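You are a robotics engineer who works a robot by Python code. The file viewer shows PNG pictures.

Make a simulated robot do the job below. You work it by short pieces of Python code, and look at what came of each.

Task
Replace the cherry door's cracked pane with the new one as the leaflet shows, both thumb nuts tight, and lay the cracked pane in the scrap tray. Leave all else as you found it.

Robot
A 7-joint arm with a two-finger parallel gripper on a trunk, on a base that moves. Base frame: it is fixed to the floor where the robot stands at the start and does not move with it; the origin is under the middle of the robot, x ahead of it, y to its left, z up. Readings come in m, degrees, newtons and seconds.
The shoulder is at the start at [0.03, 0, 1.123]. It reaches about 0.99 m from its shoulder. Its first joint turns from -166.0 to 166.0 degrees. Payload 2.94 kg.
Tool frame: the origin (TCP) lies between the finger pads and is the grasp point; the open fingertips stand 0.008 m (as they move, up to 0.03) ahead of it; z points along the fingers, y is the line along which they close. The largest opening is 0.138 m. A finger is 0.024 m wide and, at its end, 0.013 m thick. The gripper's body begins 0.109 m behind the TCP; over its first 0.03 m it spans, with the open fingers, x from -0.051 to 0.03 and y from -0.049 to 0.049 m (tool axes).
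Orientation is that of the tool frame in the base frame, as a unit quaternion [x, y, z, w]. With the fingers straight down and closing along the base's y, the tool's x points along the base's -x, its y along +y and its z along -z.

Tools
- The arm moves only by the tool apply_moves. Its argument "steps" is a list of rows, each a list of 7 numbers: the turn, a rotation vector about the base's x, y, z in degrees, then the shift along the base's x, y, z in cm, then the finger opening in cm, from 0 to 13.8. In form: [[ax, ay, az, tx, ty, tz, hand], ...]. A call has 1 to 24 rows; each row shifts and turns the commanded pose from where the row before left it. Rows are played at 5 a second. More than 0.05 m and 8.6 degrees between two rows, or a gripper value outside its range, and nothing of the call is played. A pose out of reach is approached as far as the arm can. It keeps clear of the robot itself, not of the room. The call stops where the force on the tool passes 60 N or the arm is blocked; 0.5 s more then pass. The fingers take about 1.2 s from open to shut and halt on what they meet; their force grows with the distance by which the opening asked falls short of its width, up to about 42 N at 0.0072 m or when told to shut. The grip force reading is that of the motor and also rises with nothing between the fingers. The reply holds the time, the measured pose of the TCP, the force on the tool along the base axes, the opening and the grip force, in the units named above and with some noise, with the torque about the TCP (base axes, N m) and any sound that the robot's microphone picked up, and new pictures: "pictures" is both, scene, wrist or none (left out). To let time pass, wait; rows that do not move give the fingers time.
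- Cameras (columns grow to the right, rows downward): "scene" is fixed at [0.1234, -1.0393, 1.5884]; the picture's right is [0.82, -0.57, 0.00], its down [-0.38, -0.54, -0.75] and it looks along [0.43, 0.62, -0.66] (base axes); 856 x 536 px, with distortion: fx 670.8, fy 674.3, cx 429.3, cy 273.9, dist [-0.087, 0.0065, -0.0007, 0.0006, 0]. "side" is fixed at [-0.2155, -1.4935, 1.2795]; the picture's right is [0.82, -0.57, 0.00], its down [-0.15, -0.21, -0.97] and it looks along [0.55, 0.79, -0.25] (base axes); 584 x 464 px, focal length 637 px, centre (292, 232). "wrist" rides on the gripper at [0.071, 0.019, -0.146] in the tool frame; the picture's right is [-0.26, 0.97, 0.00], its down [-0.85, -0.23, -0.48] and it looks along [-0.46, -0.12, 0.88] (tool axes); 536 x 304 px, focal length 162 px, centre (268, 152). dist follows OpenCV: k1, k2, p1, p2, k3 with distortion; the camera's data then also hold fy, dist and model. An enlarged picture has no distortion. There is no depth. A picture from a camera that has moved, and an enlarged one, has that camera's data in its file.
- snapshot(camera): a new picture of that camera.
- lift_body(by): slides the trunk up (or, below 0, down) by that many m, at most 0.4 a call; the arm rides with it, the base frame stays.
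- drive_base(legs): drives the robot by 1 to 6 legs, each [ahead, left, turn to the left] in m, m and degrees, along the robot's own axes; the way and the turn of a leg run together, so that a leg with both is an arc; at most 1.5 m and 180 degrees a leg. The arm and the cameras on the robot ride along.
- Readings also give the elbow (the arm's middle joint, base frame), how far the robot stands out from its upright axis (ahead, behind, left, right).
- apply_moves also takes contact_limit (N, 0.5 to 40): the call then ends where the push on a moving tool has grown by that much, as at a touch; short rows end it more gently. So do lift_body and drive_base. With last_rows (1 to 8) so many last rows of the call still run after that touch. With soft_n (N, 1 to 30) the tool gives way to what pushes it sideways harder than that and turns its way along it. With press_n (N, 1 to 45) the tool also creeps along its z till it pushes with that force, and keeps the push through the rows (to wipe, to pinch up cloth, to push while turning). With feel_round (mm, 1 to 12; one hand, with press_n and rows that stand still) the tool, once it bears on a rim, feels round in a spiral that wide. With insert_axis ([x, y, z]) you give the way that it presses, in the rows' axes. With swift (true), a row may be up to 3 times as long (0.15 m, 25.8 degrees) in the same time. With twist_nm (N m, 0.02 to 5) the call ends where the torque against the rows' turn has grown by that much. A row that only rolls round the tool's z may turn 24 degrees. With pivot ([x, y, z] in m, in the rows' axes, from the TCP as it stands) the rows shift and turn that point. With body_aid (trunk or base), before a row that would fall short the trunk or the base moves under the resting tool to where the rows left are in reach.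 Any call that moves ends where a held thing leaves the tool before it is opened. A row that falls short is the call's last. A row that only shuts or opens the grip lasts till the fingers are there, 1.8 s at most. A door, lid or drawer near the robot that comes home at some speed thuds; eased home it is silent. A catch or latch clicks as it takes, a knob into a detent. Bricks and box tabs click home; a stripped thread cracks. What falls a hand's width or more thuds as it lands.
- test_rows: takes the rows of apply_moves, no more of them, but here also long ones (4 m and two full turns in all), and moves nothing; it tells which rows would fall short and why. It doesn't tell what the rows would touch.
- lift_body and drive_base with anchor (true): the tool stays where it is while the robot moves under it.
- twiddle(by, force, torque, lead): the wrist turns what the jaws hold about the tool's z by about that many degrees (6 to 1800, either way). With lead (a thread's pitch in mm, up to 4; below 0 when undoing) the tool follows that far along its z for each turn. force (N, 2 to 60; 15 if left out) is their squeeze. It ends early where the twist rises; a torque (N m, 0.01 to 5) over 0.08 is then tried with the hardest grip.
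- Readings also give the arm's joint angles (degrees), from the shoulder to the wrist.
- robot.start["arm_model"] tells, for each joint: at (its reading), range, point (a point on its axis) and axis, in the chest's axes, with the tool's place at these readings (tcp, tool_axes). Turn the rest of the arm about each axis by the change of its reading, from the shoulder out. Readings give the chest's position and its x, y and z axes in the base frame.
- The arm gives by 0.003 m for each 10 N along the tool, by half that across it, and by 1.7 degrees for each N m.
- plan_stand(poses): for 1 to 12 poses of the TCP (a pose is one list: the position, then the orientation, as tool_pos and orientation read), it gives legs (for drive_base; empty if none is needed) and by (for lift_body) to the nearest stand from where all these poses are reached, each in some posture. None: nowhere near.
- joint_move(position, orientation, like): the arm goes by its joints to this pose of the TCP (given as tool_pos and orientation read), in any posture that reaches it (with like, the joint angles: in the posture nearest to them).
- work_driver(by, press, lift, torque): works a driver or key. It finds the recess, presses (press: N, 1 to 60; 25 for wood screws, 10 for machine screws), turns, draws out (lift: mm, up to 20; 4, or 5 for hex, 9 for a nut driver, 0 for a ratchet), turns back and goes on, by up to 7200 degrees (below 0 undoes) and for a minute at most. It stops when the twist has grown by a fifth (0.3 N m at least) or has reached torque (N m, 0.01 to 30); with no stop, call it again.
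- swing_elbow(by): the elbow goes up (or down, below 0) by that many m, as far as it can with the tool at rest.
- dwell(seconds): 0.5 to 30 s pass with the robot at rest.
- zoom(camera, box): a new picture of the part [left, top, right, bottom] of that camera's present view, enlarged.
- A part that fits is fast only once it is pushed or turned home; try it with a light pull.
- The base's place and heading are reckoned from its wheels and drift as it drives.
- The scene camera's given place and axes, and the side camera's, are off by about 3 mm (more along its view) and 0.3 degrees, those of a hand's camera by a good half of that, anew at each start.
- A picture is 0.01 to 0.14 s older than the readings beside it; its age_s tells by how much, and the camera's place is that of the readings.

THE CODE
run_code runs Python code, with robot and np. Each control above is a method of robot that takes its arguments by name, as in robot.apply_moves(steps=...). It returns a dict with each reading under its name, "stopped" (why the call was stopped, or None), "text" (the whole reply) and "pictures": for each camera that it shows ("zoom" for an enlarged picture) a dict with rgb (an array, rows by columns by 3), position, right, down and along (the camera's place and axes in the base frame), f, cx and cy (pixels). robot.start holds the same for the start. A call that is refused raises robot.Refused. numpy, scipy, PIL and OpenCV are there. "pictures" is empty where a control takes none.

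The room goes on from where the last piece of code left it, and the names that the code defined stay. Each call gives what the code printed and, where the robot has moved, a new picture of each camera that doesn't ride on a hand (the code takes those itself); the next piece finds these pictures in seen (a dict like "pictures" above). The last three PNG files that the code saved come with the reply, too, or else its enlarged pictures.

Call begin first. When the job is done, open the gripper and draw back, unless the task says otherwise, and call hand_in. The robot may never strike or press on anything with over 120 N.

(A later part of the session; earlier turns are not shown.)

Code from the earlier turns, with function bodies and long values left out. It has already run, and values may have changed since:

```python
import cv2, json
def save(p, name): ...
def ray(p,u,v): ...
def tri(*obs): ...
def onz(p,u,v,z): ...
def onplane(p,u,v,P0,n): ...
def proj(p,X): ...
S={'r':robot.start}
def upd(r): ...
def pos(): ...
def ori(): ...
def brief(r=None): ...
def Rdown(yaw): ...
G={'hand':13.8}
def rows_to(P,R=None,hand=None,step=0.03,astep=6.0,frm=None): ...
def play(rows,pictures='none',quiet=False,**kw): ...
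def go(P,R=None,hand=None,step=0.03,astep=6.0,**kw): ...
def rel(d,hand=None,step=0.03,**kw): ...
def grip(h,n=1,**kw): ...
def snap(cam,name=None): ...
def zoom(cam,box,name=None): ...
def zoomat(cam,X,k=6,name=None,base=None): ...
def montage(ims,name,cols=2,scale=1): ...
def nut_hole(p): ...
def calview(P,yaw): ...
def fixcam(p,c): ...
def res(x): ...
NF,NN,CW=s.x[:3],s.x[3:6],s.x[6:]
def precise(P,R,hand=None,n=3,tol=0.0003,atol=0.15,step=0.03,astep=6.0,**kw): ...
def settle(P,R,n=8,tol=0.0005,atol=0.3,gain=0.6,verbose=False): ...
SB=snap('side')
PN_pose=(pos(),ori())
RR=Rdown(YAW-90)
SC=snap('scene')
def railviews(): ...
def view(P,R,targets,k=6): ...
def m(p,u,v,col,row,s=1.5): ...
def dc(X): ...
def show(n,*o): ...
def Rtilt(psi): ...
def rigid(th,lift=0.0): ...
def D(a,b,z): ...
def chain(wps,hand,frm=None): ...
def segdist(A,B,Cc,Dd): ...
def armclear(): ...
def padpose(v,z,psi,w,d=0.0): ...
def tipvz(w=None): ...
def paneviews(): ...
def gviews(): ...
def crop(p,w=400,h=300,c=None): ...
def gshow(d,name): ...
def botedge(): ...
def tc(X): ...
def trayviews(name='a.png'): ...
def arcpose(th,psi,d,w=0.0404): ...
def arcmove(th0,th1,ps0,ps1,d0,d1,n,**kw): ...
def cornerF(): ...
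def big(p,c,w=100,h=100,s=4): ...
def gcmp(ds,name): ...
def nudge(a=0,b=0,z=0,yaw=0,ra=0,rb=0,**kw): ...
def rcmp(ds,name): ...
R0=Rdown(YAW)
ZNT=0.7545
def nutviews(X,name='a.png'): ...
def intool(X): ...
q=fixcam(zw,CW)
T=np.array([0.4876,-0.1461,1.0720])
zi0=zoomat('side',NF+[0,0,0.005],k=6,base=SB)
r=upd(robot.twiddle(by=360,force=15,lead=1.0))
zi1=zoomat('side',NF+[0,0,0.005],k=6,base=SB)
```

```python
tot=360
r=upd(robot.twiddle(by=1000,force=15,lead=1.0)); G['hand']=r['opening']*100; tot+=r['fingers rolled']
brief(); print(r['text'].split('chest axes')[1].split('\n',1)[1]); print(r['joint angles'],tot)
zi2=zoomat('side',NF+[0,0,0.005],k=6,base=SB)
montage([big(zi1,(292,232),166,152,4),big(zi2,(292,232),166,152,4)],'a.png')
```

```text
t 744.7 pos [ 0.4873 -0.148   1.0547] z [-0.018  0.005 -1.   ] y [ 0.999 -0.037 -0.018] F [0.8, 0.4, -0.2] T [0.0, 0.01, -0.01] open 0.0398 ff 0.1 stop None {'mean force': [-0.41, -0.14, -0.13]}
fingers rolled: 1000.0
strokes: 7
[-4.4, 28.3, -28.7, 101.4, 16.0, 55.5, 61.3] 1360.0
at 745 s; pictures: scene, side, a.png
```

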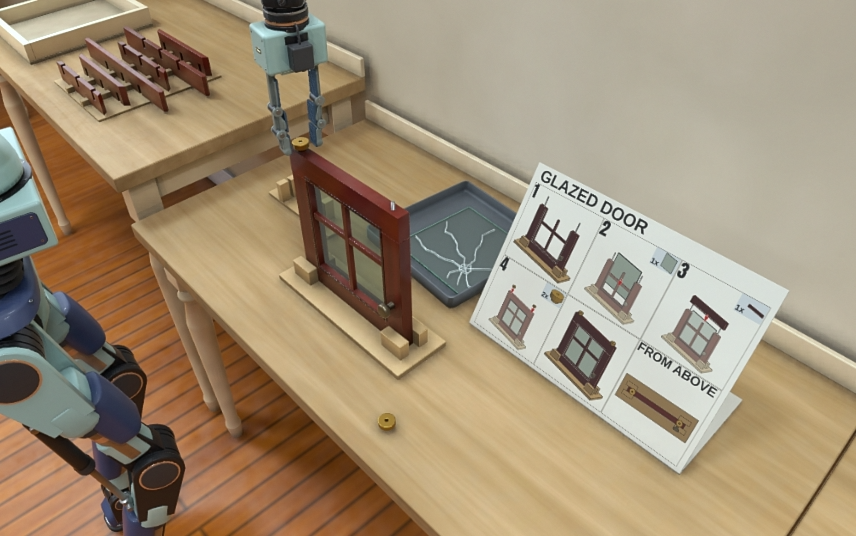

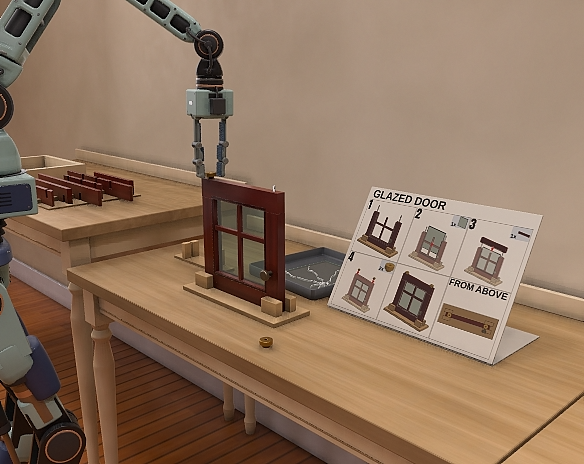

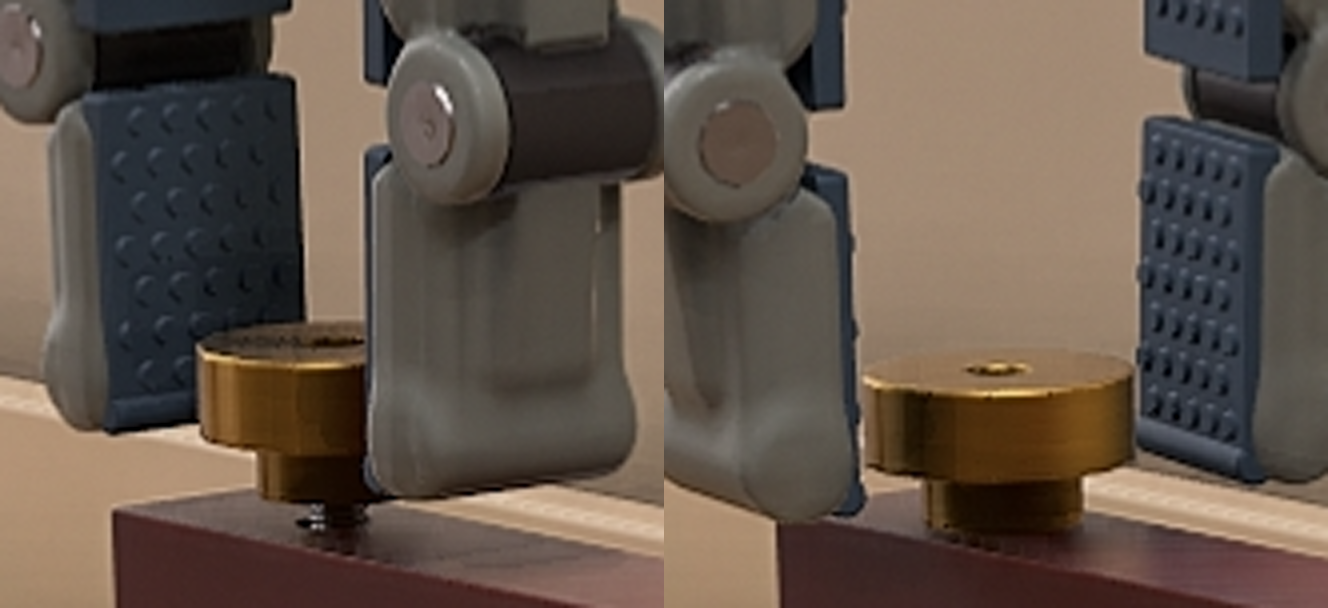

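```python
def curyaw():
    y=ori().as_matrix()[:,1]; return np.degrees(np.arctan2(-y[0],y[1]))
settle([0.4874,-0.1471,1.0548],Rdown(curyaw()),n=6,tol=0.0007,atol=0.4)
r=upd(robot.twiddle(by=720,force=15,torque=0.5,lead=1.0)); G['hand']=r['opening']*100; tot+=r['fingers rolled']
brief(); print(r['text'].split('chest axes')[1].split('\n',1)[1]); print(r['joint angles'],tot)
zi3=zoomat('side',NF+[0,0,0.005],k=6,base=SB)
montage([big(zi2,(292,232),166,152,4),big(zi3,(292,232),166,152,4)],'a.png')
```

```text
t 748.0 pos [ 0.4865 -0.1474  1.0549] z [ 0.003 -0.003 -1.   ] y [ 0.999 -0.037  0.003] F [1.4, 0.2, -0.1] T [0.02, 0.03, 0.0] open 0.0398 ff 0.4 stop None {}
t 778.3 pos [ 0.4872 -0.147   1.0543] z [ 0.001 -0.001 -1.   ] y [1.    0.025 0.001] F [-0.3, 0.1, -0.4] T [0.0, 0.04, -0.01] open 0.0376 ff 0.2 stop the twist at the wrist rose to the torque asked for {'mean force': [0.16, -0.03, -0.2]}
fingers rolled: 177.0
strokes: 5
stopped: the twist at the wrist rose to the torque asked for
[-4.4, 27.6, -28.4, 102.9, 15.8, 53.5, 57.8] 1537.0
at 778 s; pictures: scene, side, a.png
```

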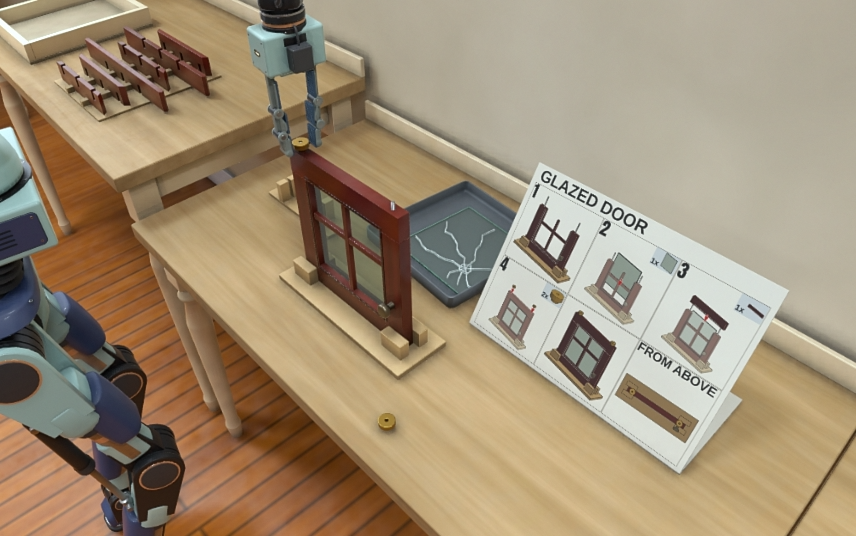

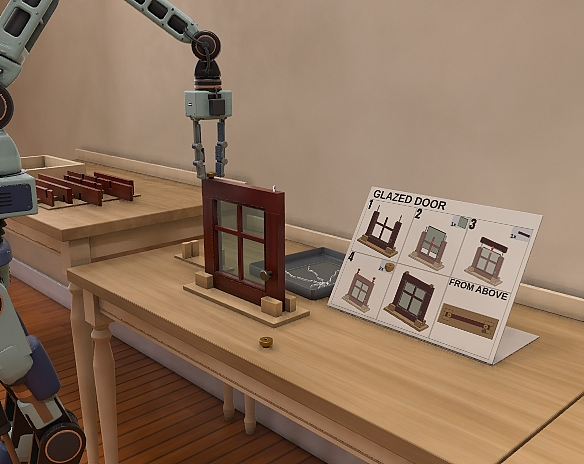

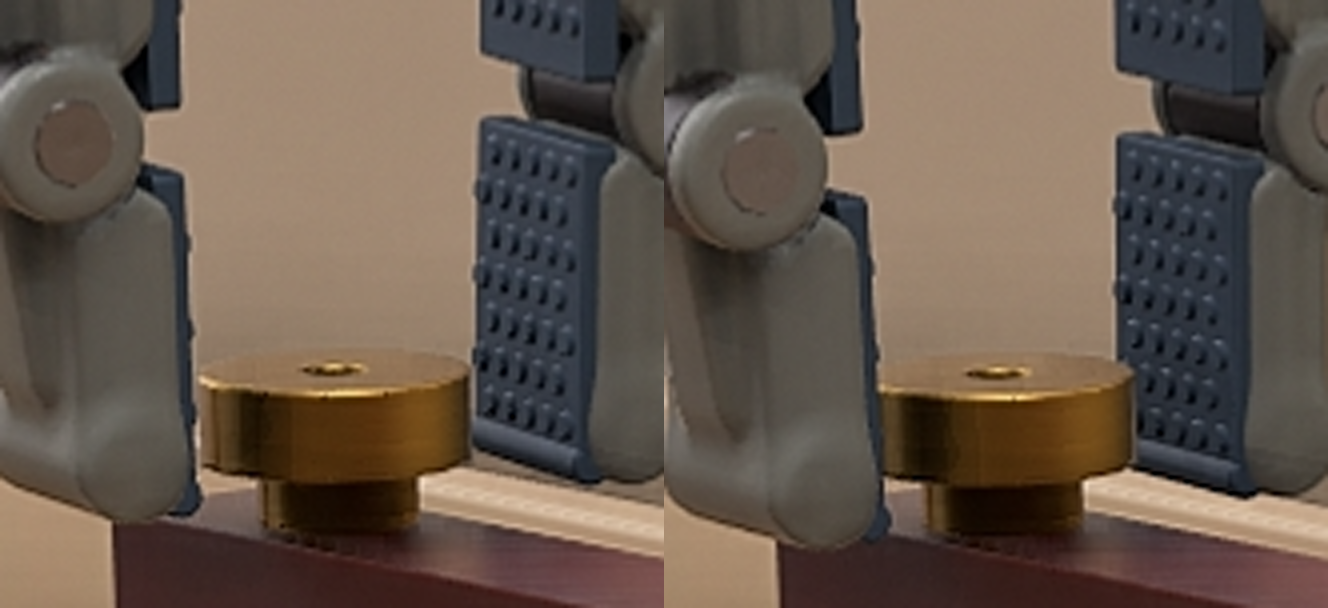

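```python
grip(4.4,1,quiet=True)
rel([0,0,0.03],step=0.008,contact_limit=4); rel([0,0,0.03])
Pq=PN_pose[0].copy()
go([Pq[0],Pq[1],1.115],R0,hand=4.2); print(S['r']['joint angles'])
go([Pq[0],Pq[1],0.81],R0); settle([Pq[0],Pq[1],0.81],R0,n=4,tol=0.001,atol=0.4)
z=fixcam(zoomat('wrist',[Pq[0],Pq[1],ZNT],k=5,name='w.png'),CW); h=nut_hole(z); print(h,Pq)
if h: print(onz(z,h[0],h[1],ZNT))
```

```text
t 780.6 pos [ 0.4874 -0.148   1.0825] z [ 0.001 -0.001 -1.   ] y [1.    0.025 0.001] F [-1.0, -0.5, 0.6] T [-0.01, 0.01, -0.02] open 0.0434 ff 0.2 stop None {}
t 781.5 pos [ 0.486  -0.1472  1.113 ] z [ 0.001 -0.001 -1.   ] y [1.    0.025 0.001] F [0.3, -1.2, 0.9] T [0.01, 0.03, -0.03] open 0.0434 ff 0.2 stop None {}
t 785.4 pos [ 0.4162 -0.5011  1.1139] z [-0.001  0.008 -1.   ] y [-0.156  0.988  0.008] F [1.1, 0.3, 0.3] T [-0.01, -0.03, -0.03] open 0.0415 ff 0.0 stop None {}
[46.9, 46.7, -11.7, 55.7, 8.9, 78.7, -65.7]
t 788.0 pos [ 0.4155 -0.4991  0.8124] z [ 0.    -0.006 -1.   ] y [-0.152  0.988 -0.006] F [0.3, -0.3, 0.9] T [0.0, 0.0, -0.01] open 0.0421 ff 0.2 stop None {}
t 788.9 pos [ 0.4147 -0.5009  0.8101] z [ 0.    -0.004 -1.   ] y [-0.154  0.988 -0.004] F [-0.4, 0.0, -0.3] T [0.0, -0.02, -0.01] open 0.0422 ff 0.2 stop None {}
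(np.float64(267.0761154855643), np.float64(151.6010498687664), np.int64(381)) [ 0.4152 -0.5002  0.7725]
[ 0.4146 -0.4998  0.7545]
at 789 s; pictures: scene, side, w.png
```

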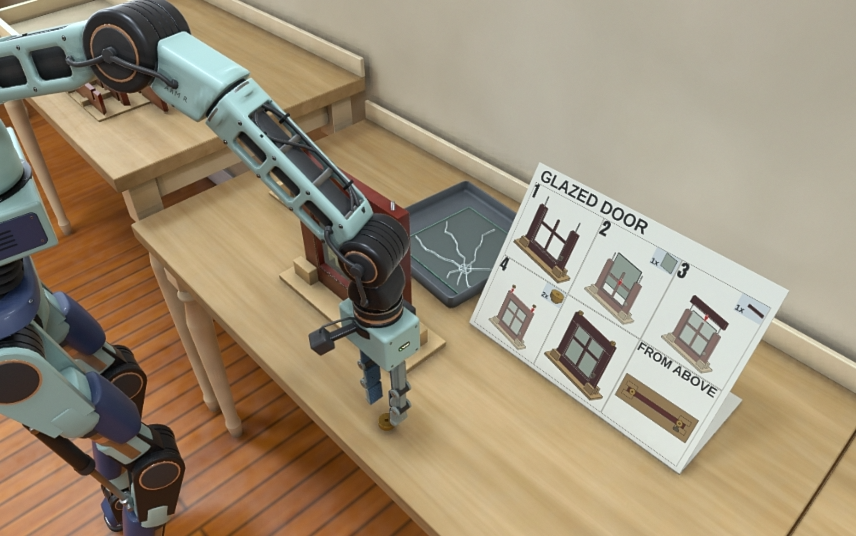

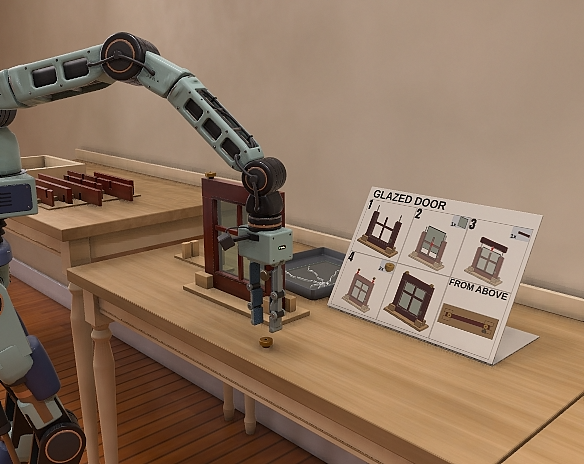

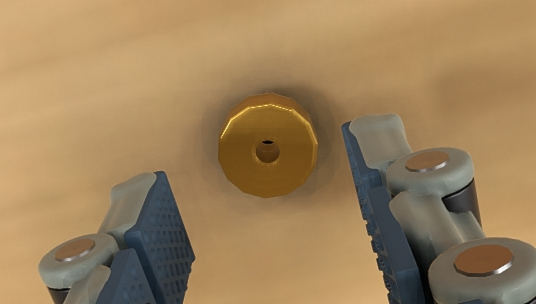

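```python
T=np.array([0.4149,-0.4995,0.7738])
go(T+[0,0,0.002],None,step=0.008,contact_limit=4); settle(T,R0,n=8,tol=0.0006,atol=0.35)
grip(3.2,1,quiet=True); grip(0,1); grip(0,2)
rel([0,0,0.03],step=0.008)
go([T[0],T[1],1.11],R0)
go([NN[0],NN[1],1.11],R0,step=0.02)
T=np.array([NN[0]-0.0002,NN[1]+0.0002,1.0735])
go(T+[0,0,0.008],R0,step=0.008); settle(T,R0,n=10,tol=0.0005,atol=0.35)
zw,zi,zs=nutviews(NN)
h=nut_hole(zw); q=fixcam(zw,CW); zt=ori().as_matrix()[:,2]
if h:
    Xh=onplane(q,h[0],h[1],pos()+zt*0.0195,zt); print(h,'nut in tool',intool(Xh)*1000,'world',Xh)
```

```text
t 790.7 pos [ 0.4153 -0.4977  0.7762] z [ 0.    -0.004 -1.   ] y [-0.154  0.988 -0.004] F [0.8, -0.3, -0.7] T [-0.02, 0.01, 0.0] open 0.0416 ff 0.2 stop None {}
t 794.8 pos [ 0.4146 -0.5     0.774 ] z [ 0.    -0.004 -1.   ] y [-0.154  0.988 -0.004] F [-0.8, 0.4, 0.4] T [0.01, 0.01, 0.0] open 0.0417 ff 0.0 stop None {}
t 796.2 pos [ 0.4146 -0.5001  0.7735] z [ 0.    -0.004 -1.   ] y [-0.154  0.988 -0.004] F [-0.3, 0.5, -0.5] T [0.01, -0.02, -0.02] open 0.0269 ff 41.3 stop None {'mean force': [-0.39, -0.06, -0.01]}
t 796.7 pos [ 0.4146 -0.5001  0.7735] z [ 0.    -0.004 -1.   ] y [-0.154  0.988 -0.004] F [0.8, 0.7, -0.7] T [-0.02, 0.0, 0.0] open 0.0269 ff 41.7 stop None {'mean force': [0.17, 0.1, 0.33]}
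t 797.9 pos [ 0.4117 -0.4996  0.804 ] z [ 0.    -0.006 -1.   ] y [-0.152  0.988 -0.006] F [0.2, -0.1, -0.5] T [-0.01, 0.01, 0.0] open 0.0269 ff 42.1 stop None {}
t 800.5 pos [ 0.4172 -0.4996  1.1105] z [-0.     0.004 -1.   ] y [-0.152  0.988  0.004] F [-0.3, 0.0, -1.1] T [0.02, 0.03, 0.01] open 0.0269 ff 41.9 stop None {}
t 802.7 pos [ 0.5232 -0.3702  1.1077] z [-0.     0.002 -1.   ] y [-0.152  0.988  0.002] F [-0.3, 0.3, -0.9] T [0.01, -0.04, 0.03] open 0.0269 ff 42.3 stop None {}
t 803.8 pos [ 0.5205 -0.369   1.0824] z [-0.002  0.002 -1.   ] y [-0.15   0.989  0.002] F [-0.1, 0.4, 0.1] T [0.04, 0.02, -0.03] open 0.0269 ff 41.6 stop None {}
t 809.2 pos [ 0.5209 -0.3696  1.0734] z [ 0.  0. -1.] y [-0.15   0.989  0.   ] F [-0.3, 0.5, 0.1] T [0.0, -0.01, 0.01] open 0.0269 ff 41.8 stop None {}
(np.float64(262.0311653116531), np.float64(237.6490514905149), np.int64(738)) nut in tool [-0.0444 -1.827  19.5   ] world [ 0.5212 -0.3714  1.0539]
at 809 s; pictures: scene, side, a.png
```

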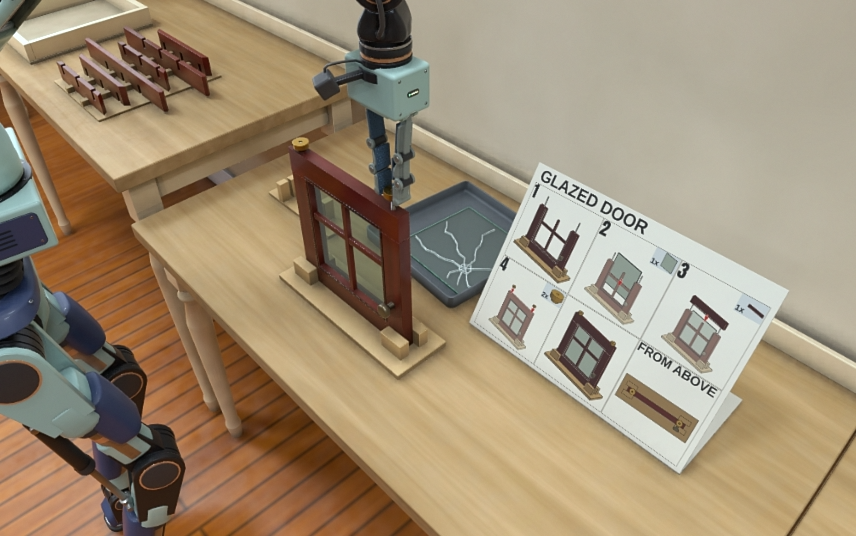

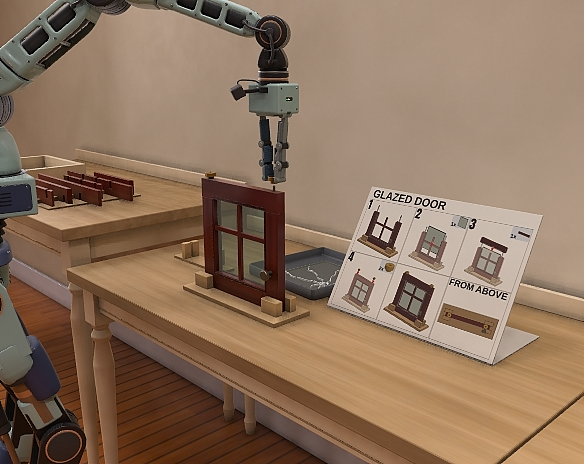

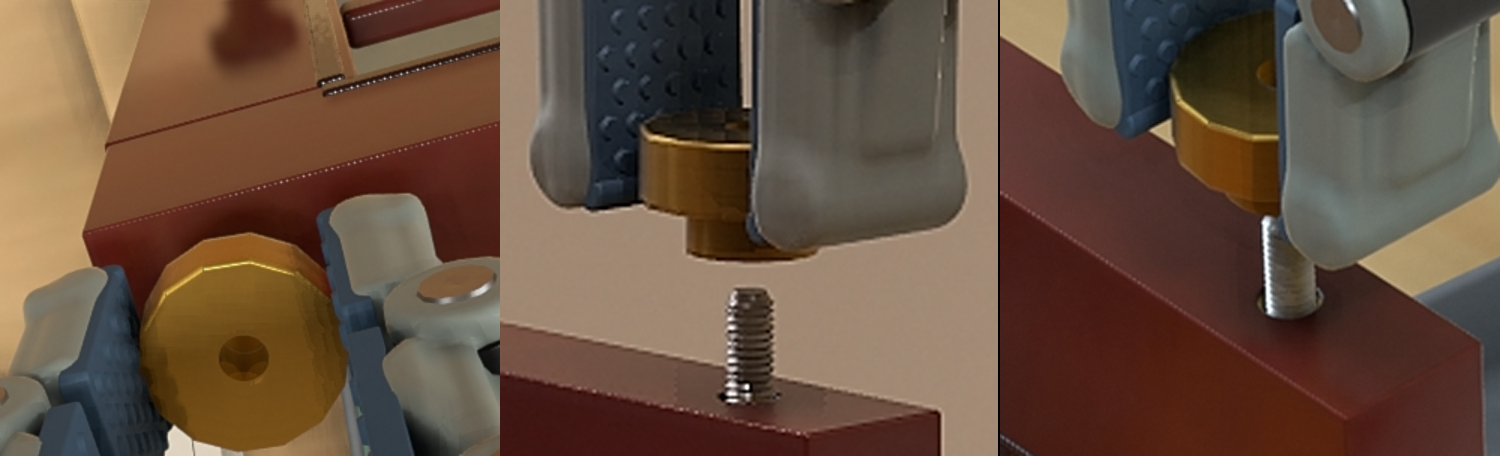

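```python
r=play([[0,0,0,0,0,-0.08,0]]*24,contact_limit=3.5); grip(0,3)
zw,zi,zs=nutviews(NN)
```

```text
t 813.9 pos [ 0.5209 -0.3703  1.0601] z [ 0.    -0.002 -1.   ] y [-0.152  0.988 -0.002] F [-0.2, 0.1, 0.5] T [-0.09, -0.01, 0.0] open 0.0269 ff 42.0 stop stopped in row 21: the force on the tool changed by as much as was asked; the commanded pose now lies on the row's line, as far along as the tool got {}
t 814.5 pos [ 0.5209 -0.3703  1.0601] z [ 0.    -0.002 -1.   ] y [-0.152  0.988 -0.002] F [-0.4, -0.5, -0.8] T [-0.11, 0.03, -0.02] open 0.0269 ff 42.1 stop None {'mean force': [0.06, -0.14, 0.41]}
at 815 s; pictures: scene, side, a.png
```

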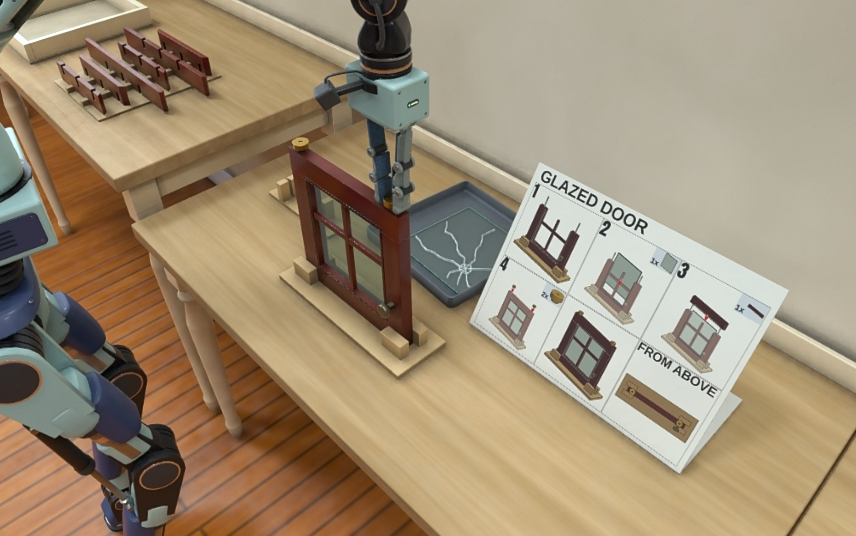

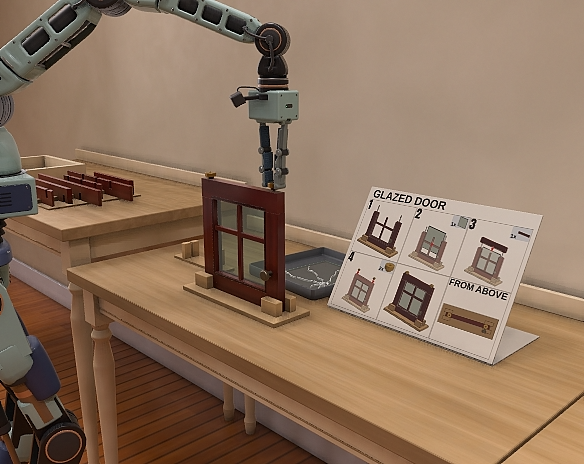

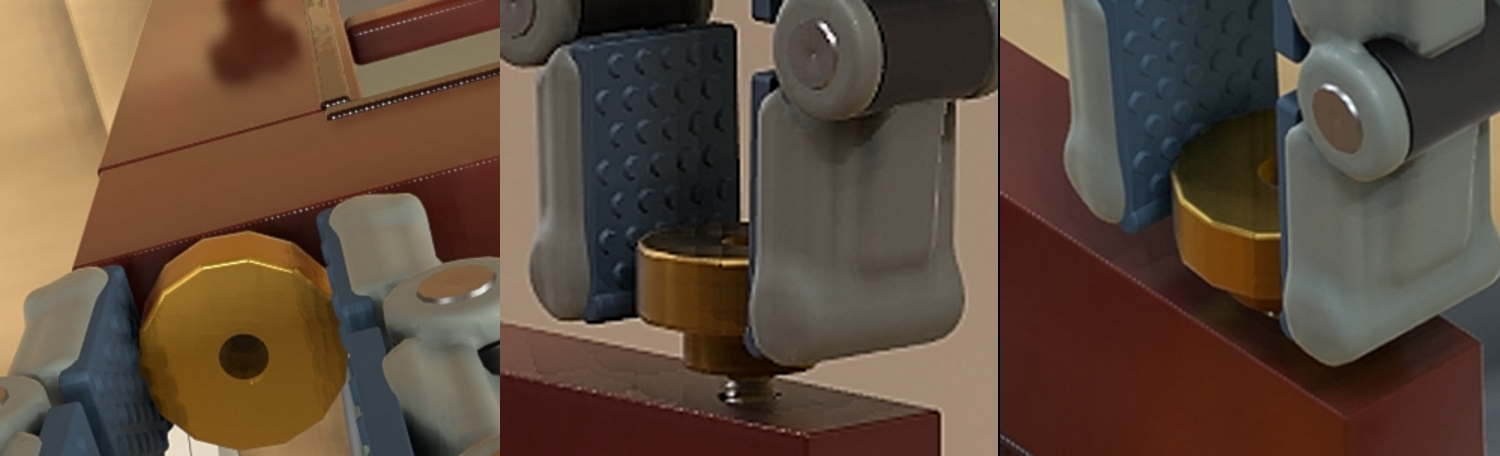

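```python
zi0=zoomat('side',NN+[0,0,0.005],k=6,base=SB)
r=upd(robot.twiddle(by=360,force=15,lead=1.0)); G['hand']=r['opening']*100; tot=r['fingers rolled']
brief(); print(r['text'].split('chest axes')[1].split('\n',1)[1]); print(r['joint angles'])
zi1=zoomat('side',NN+[0,0,0.005],k=6,base=SB)
if not r['stopped']:
    r=upd(robot.twiddle(by=1000,force=15,lead=1.0)); G['hand']=r['opening']*100; tot+=r['fingers rolled']
    brief(); print(r['text'].split('chest axes')[1].split('\n',1)[1]); print(r['joint angles'],tot)
zi2=zoomat('side',NN+[0,0,0.005],k=6,base=SB)
montage([big(z,(292,232),166,152,3) for z in (zi0,zi1,zi2)],'a.png',cols=3)
```

```text
t 831.1 pos [ 0.522  -0.3705  1.0597] z [-0.006  0.004 -1.   ] y [ 0.15  -0.989 -0.004] F [0.1, -0.2, -0.1] T [0.0, 0.03, 0.02] open 0.0406 ff 0.4 stop None {'mean force': [-0.17, -0.12, -0.05]}
fingers rolled: 360.0
strokes: 3
[16.0, 51.2, -40.1, 66.5, 31.5, 73.2, 117.3]
t 894.5 pos [ 0.5216 -0.3706  1.0535] z [-0.006  0.003 -1.   ] y [ 0.999 -0.042 -0.006] F [0.4, 0.2, 0.1] T [-0.01, 0.0, 0.02] open 0.0394 ff 0.5 stop None {'mean force': [0.02, -0.05, 0.02]}
fingers rolled: 1000.0
strokes: 7
[26.9, 46.8, -18.3, 67.1, 14.1, 68.6, 47.6] 1360.0
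at 895 s; pictures: scene, side, a.png
```

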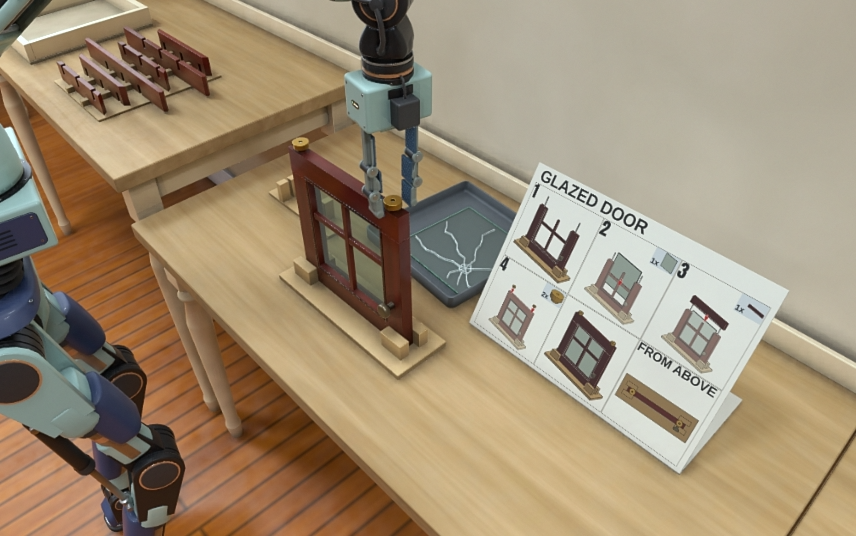

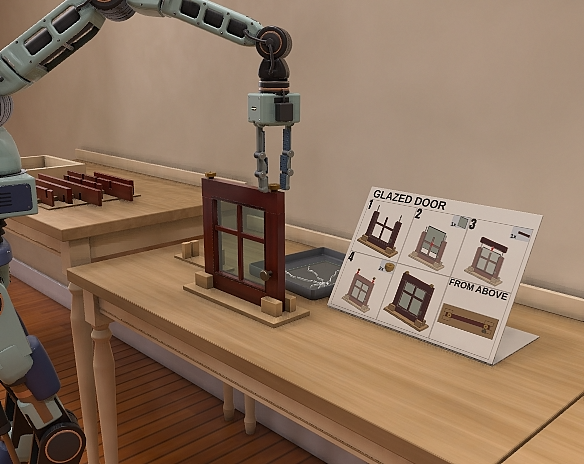

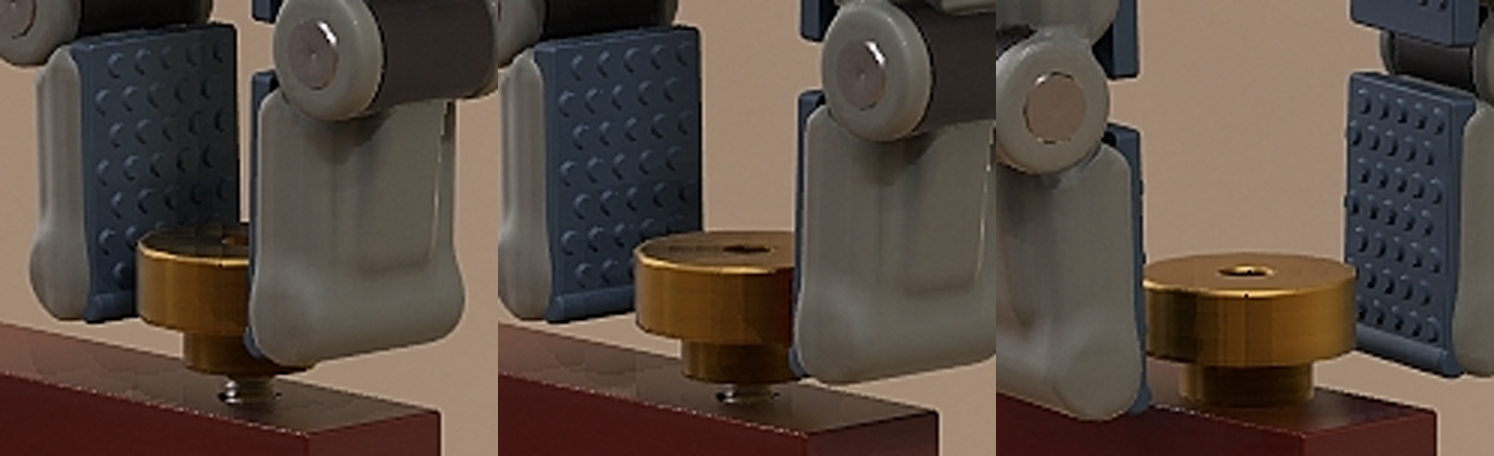

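```python
settle([0.5215,-0.3700,1.0550],Rdown(curyaw()),n=6,tol=0.0007,atol=0.4)
r=upd(robot.twiddle(by=720,force=15,torque=0.5,lead=1.0)); G['hand']=r['opening']*100; tot+=r['fingers rolled']
brief(); print(r['text'].split('chest axes')[1].split('\n',1)[1]); print(r['joint angles'],tot)
zi3=zoomat('side',NN+[0,0,0.005],k=6,base=SB)
montage([big(zi2,(292,232),166,152,4),big(zi3,(292,232),166,152,4)],'a.png')
```

```text
t 895.7 pos [ 0.5214 -0.3705  1.0547] z [ 0.001 -0.001 -1.   ] y [ 0.999 -0.045  0.001] F [0.3, 0.1, 0.6] T [0.02, -0.02, -0.01] open 0.0394 ff 0.5 stop None {}
t 926.7 pos [ 0.5215 -0.3692  1.053 ] z [-0.001  0.001 -1.   ] y [ 0.997  0.073 -0.001] F [-0.7, -0.8, -0.4] T [0.03, 0.0, 0.01] open 0.0376 ff 0.0 stop the twist at the wrist rose to the torque asked for {'mean force': [0.33, 0.06, 0.18]}
fingers rolled: 149.0
strokes: 5
stopped: the twist at the wrist rose to the torque asked for
[27.7, 46.4, -16.8, 67.5, 13.0, 68.0, 41.5] 1509.0
at 927 s; pictures: scene, side, a.png
```

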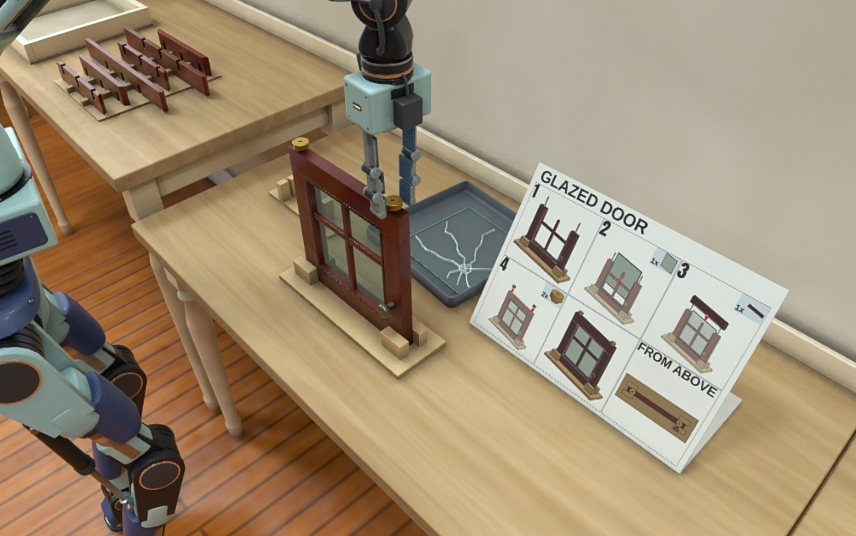

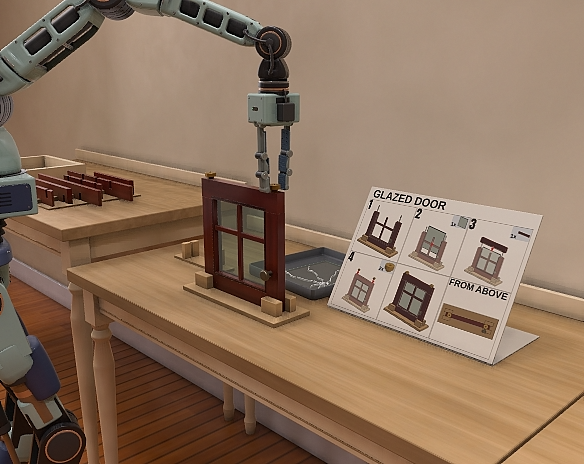

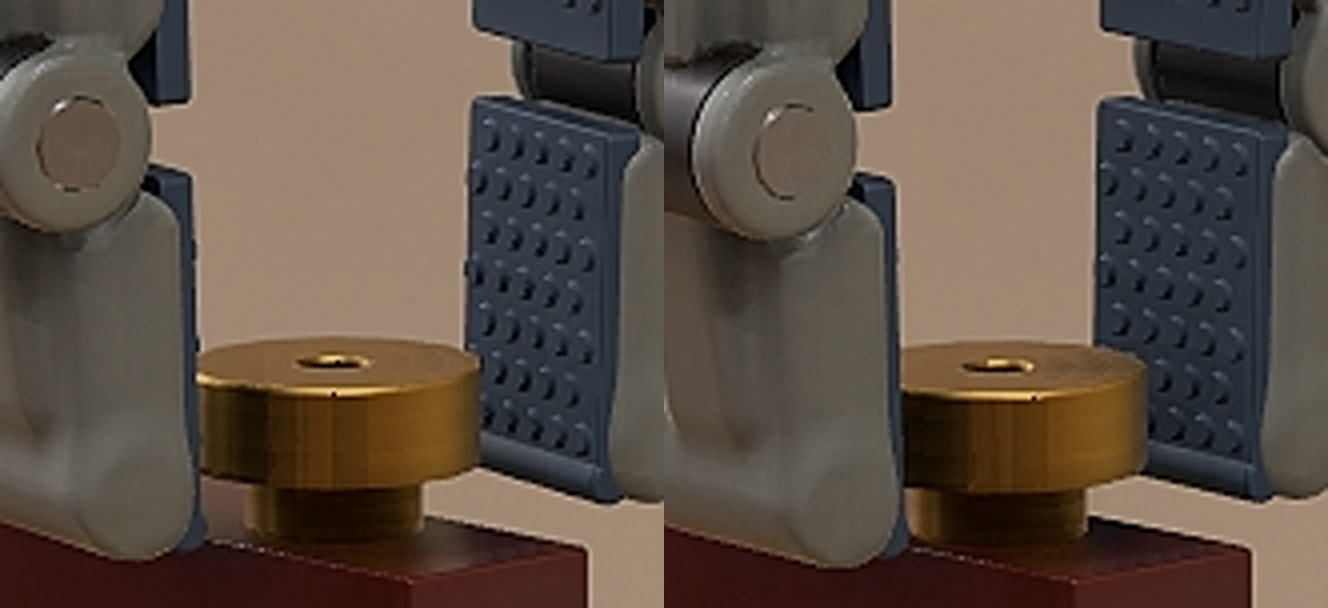

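```python
def twistcheck():
    grip(0,1,quiet=True); grip(0,2,quiet=True); y0=curyaw()
    r=play([[0,0,-0.6,0,0,0,0]]*14,twist_nm=0.4,quiet=True); print(r['stopped']); 
    r=grip(0,2); print('turned',curyaw()-y0)
    grip(4.2,2)
settle([0.5215,-0.3698,1.0548],Rdown(curyaw()),n=4,tol=0.0007,atol=0.4)
twistcheck()
rel([0,0,0.03],step=0.008,contact_limit=4); rel([0,0,0.02])
go([0.4874,-0.1471,1.10],RR,step=0.025)
go([0.4874,-0.1471,1.075],RR,step=0.01); settle([0.4874,-0.1471,1.075],RR,n=4,tol=0.0008,atol=0.4)
go([0.4874,-0.1471,1.056],None,step=0.008,contact_limit=4); settle([0.4874,-0.1471,1.0548],RR,n=6,tol=0.0007,atol=0.4)
twistcheck()
```

```text
t 929.0 pos [ 0.5214 -0.3703  1.0538] z [-0.001  0.001 -1.   ] y [ 0.997  0.073 -0.001] F [0.2, 0.8, -0.9] T [0.02, -0.03, 0.01] open 0.0376 ff 0.4 stop None {}
stopped in row 4: the torque grew by the amount asked; the commanded pose is now the measured one
t 932.0 pos [ 0.5214 -0.3703  1.0537] z [-0.003  0.003 -1.   ] y [ 0.998  0.055 -0.003] F [0.0, 0.7, -0.2] T [0.01, -0.01, -0.02] open 0.0245 ff 41.2 stop None {'mean force': [0.58, 0.44, -0.19]}
turned -1.0500250119340109
t 932.8 pos [ 0.5212 -0.3706  1.0537] z [-0.003  0.003 -1.   ] y [ 0.998  0.055 -0.003] F [-0.7, 0.3, 0.3] T [-0.01, 0.03, -0.01] open 0.042 ff 0.0 stop None {'mean force': [0.25, 0.26, 0.41]}
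t 934.4 pos [ 0.5207 -0.3696  1.0842] z [-0.003  0.003 -1.   ] y [ 0.998  0.055 -0.003] F [-0.2, -0.2, 0.8] T [0.0, -0.02, -0.03] open 0.0422 ff 0.0 stop None {}
t 935.1 pos [ 0.5217 -0.3712  1.1028] z [-0.003  0.003 -1.   ] y [ 0.998  0.055 -0.003] F [-0.3, 0.3, -1.0] T [0.0, 0.04, 0.0] open 0.0418 ff 0.2 stop None {}
t 937.6 pos [ 0.4868 -0.145   1.1021] z [ 0.003  0.003 -1.   ] y [0.988 0.152 0.003] F [-0.9, 0.1, -0.3] T [0.01, -0.01, 0.0] open 0.0418 ff 0.6 stop None {}
t 938.5 pos [ 0.4881 -0.1491  1.0745] z [-0.004 -0.005 -1.   ] y [ 0.988  0.152 -0.005] F [0.3, 0.0, -0.3] T [0.0, 0.01, 0.01] open 0.0415 ff 0.0 stop None {}
t 939.4 pos [ 0.4872 -0.1471  1.0747] z [ 0.004  0.005 -1.   ] y [0.988 0.152 0.005] F [0.5, -0.2, 0.7] T [0.02, 0.0, 0.0] open 0.0421 ff 0.1 stop None {}
t 940.6 pos [ 0.4892 -0.1466  1.0573] z [ 0.001  0.004 -1.   ] y [0.988 0.152 0.002] F [-0.1, 0.0, -0.7] T [0.03, 0.04, -0.01] open 0.0421 ff 0.1 stop None {}
t 942.7 pos [ 0.488  -0.1471  1.0551] z [-0.004 -0.002 -1.   ] y [ 0.988  0.152 -0.004] F [0.5, 0.3, 0.3] T [0.01, 0.04, 0.0] open 0.0414 ff 0.0 stop None {}
None
t 948.4 pos [ 0.4879 -0.1476  1.0547] z [-0.001  0.001 -1.   ] y [ 1.     0.008 -0.001] F [0.3, -0.1, -0.5] T [-0.01, 0.05, 0.18] open 0.0248 ff 41.5 stop None {'mean force': [-0.52, 0.09, 0.49]}
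turned -8.273421566117392
t 949.2 pos [ 0.488  -0.1476  1.0547] z [-0.001  0.001 -1.   ] y [ 1.     0.008 -0.001] F [0.9, 0.1, -0.3] T [-0.01, -0.02, -0.01] open 0.0421 ff 0.3 stop None {'mean force': [-0.2, 0.08, -0.09]}
at 949 s; pictures: scene, side
```

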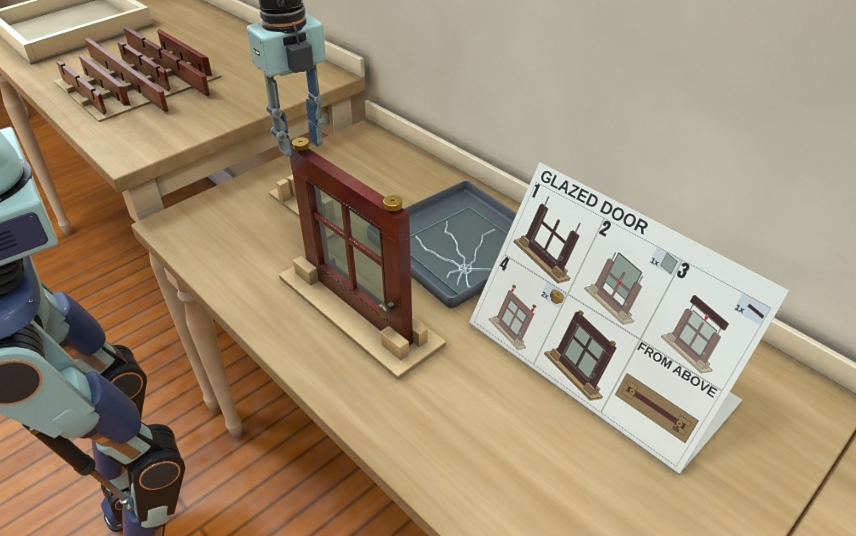

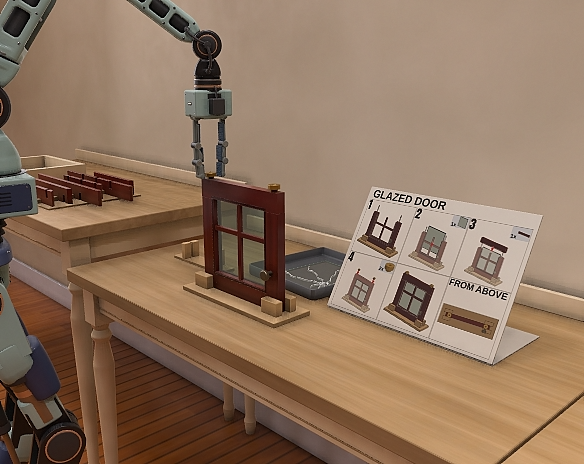

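```python
def nuttop(X):
    z=fixcam(zoom('wrist',[218,108,318,165]),CW)
    g=np.linspace(-0.018,0.018,360); U,V=np.meshgrid(g,g)
    Pw=np.array([X[0],X[1],1.0345])+U[...,None]*np.array([1,0,0])-V[...,None]*np.array([0,1,0])
    Xc=Pw-z['position']; dep=Xc@z['along']
    mu=(z['cx']+z['f']*(Xc@z['right'])/dep).astype(np.float32); mv=(z['cy']+z['f']*(Xc@z['down'])/dep).astype(np.float32)
    return cv2.remap(z['rgb'],mu,mv,cv2.INTER_CUBIC)
t0=nuttop(NF); s0=zoomat('scene',NF,k=6,base=SC)
grip(0,1,quiet=True); r=grip(0,2); y0=curyaw()
for i in range(14):
    r=play([[0,0,-1.0,0,0,0,0],[0,0,0,0,0,0,0],[0,0,0,0,0,0,0]],quiet=True)
    print(round(curyaw()-y0,1),r['torque'],r['opening'],r['finger_force'],[k for k in r if 'sound' in k])
    if abs(r['torque'][2])>0.45: break
grip(4.2,2)
t1=nuttop(NF); s1=zoomat('scene',NF,k=6,base=SC)
montage([t0,t1,big(s0,(428,268),120,120,3),big(s1,(428,268),120,120,3)],'a.png',cols=4)
```

```text
t 950.5 pos [ 0.4879 -0.1476  1.0547] z [-0.001  0.001 -1.   ] y [ 1.     0.008 -0.001] F [0.8, -0.1, -0.3] T [-0.04, 0.03, -0.05] open 0.0247 ff 42.0 stop None {'mean force': [-0.03, 0.19, 0.0]}
-0.5 [-0.01, 0.0, 0.34] 0.0247 41.9 []
-1.6 [0.01, 0.0, 0.3] 0.0247 41.6 []
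-2.4 [-0.01, -0.02, 0.25] 0.0247 41.8 []
-3.6 [-0.01, 0.02, 0.36] 0.0252 42.1 []
-4.6 [0.0, -0.03, 0.34] 0.0252 42.3 []
-5.6 [0.04, -0.06, 0.34] 0.0252 41.7 []
-6.5 [0.03, 0.02, 0.44] 0.0252 42.2 []
-7.7 [0.01, 0.0, 0.34] 0.0252 41.6 []
-8.7 [-0.01, -0.03, 0.35] 0.0252 42.2 []
-9.7 [0.01, 0.04, 0.31] 0.0252 42.0 []
-10.5 [0.02, -0.02, 0.36] 0.0252 42.2 []
-11.6 [0.01, 0.02, 0.32] 0.0252 42.2 []
-12.4 [0.02, 0.02, 0.34] 0.0252 42.0 []
-13.5 [0.03, 0.02, 0.32] 0.0252 42.2 []
t 961.3 pos [ 0.488  -0.1476  1.0548] z [ 0.002  0.001 -1.   ] y [ 0.972 -0.236  0.001] F [-0.2, 0.3, -0.3] T [0.01, 0.01, 0.01] open 0.042 ff 0.1 stop None {'mean force': [-0.03, 0.15, -0.05]}
at 961 s; pictures: scene, side, a.png
```

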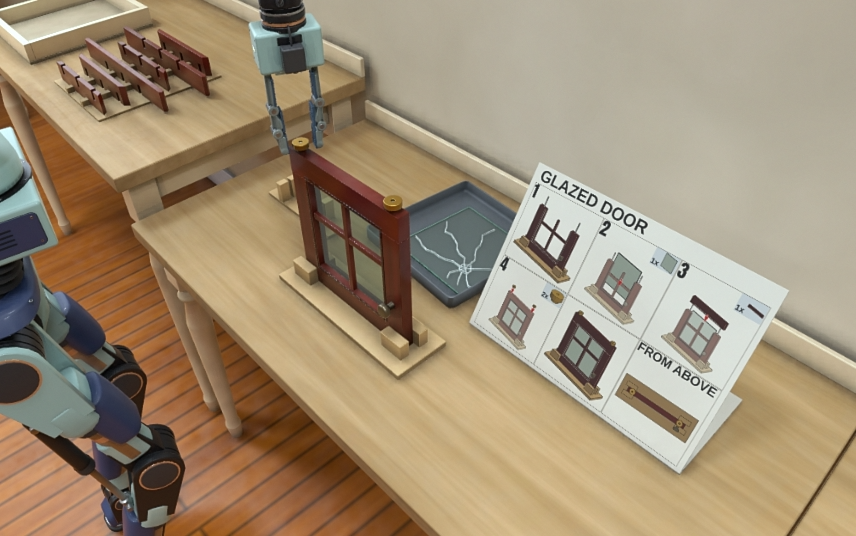

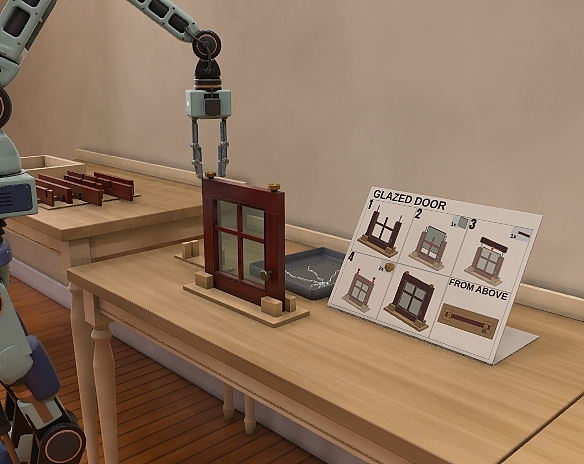

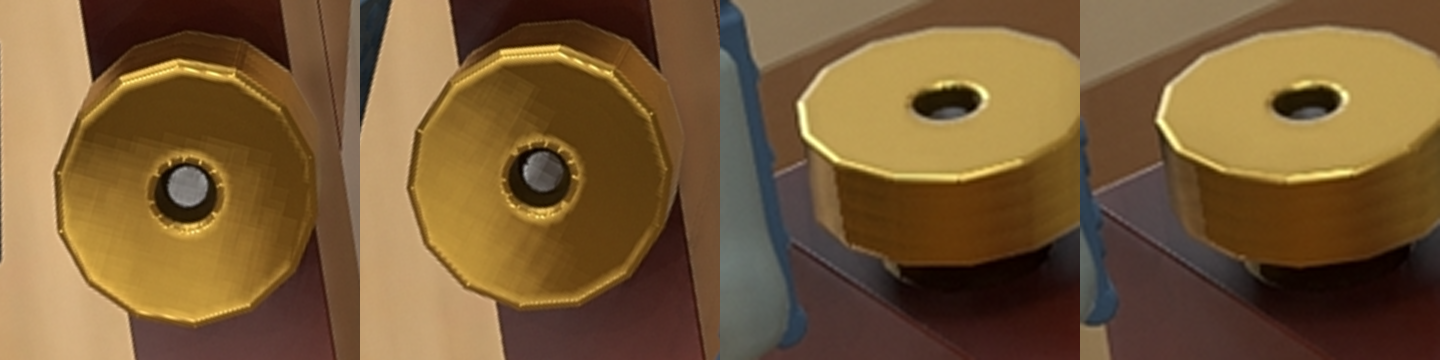

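```python
KNOWN=set(robot.start.keys())|{'mean force',"joints allow a turn about the tool's z of"}
def extra(r): return {k:r[k] for k in r if k not in KNOWN}
def logturn(n,stepdeg=3.0,lim=0.55):
    grip(0,1,quiet=True); r=grip(0,2,quiet=True); y0=curyaw()
    for i in range(n):
        r=play([[0,0,-stepdeg/3,0,0,0,0]]*3,quiet=True); tq=[r['torque'][2]]; ex=extra(r)
        for k in range(2):
            r=grip(0,1,quiet=True); tq.append(r['torque'][2]); ex.update(extra(r))
        print(round(curyaw()-y0,1),tq,r['opening'],r['force'],ex)
        if np.mean(tq)>lim or ex: break
    grip(4.2,2)
logturn(14)
t2=nuttop(NF); s2=zoomat('scene',NF,k=6,base=SC)
montage([t1,t2,big(s1,(428,268),120,120,3),big(s2,(428,268),120,120,3)],'a.png',cols=4)
```

```text
-2.5 [0.49, 0.38, 0.29] 0.0253 [-0.7, 0.6, 0.3] {}
-5.5 [0.57, 0.45, 0.3] 0.0253 [-0.1, -0.7, 2.6] {}
-8.5 [0.51, 0.41, 0.32] 0.0253 [0.8, -0.4, 1.9] {}
-11.7 [0.61, 0.38, 0.29] 0.0253 [0.0, 1.2, -0.1] {}
-14.5 [0.61, 0.4, 0.28] 0.0253 [0.5, -0.4, -0.3] {}
-17.7 [0.55, 0.45, 0.27] 0.0253 [0.3, -0.4, 0.3] {}
-20.4 [0.57, 0.37, 0.33] 0.0253 [0.5, 0.8, 0.0] {}
-23.5 [0.64, 0.38, 0.28] 0.0253 [-0.2, -0.8, 0.6] {}
-26.6 [0.64, 0.41, 0.3] 0.0253 [-0.1, 0.1, 0.3] {}
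-29.5 [0.69, 0.43, 0.27] 0.0253 [0.7, 0.2, 0.1] {}
-32.6 [0.65, 0.53, 0.37] 0.0253 [1.4, -0.2, -0.1] {}
-35.6 [0.71, 0.49, 0.3] 0.0254 [0.1, -0.7, 3.0] {}
-38.4 [0.76, 0.5, 0.37] 0.0254 [-0.2, 1.0, 0.4] {}
-41.3 [0.76, 0.5, 0.35] 0.0254 [1.3, -0.7, -0.8] {}
t 984.1 pos [ 0.486  -0.1466  1.0542] z [-0.002 -0.001 -1.   ] y [ 0.564 -0.826 -0.001] F [0.9, -0.6, 0.0] T [0.03, -0.02, 0.02] open 0.0419 ff 0.1 stop None {'mean force': [0.67, -0.27, 0.04]}
at 984 s; pictures: scene, side, a.png
```

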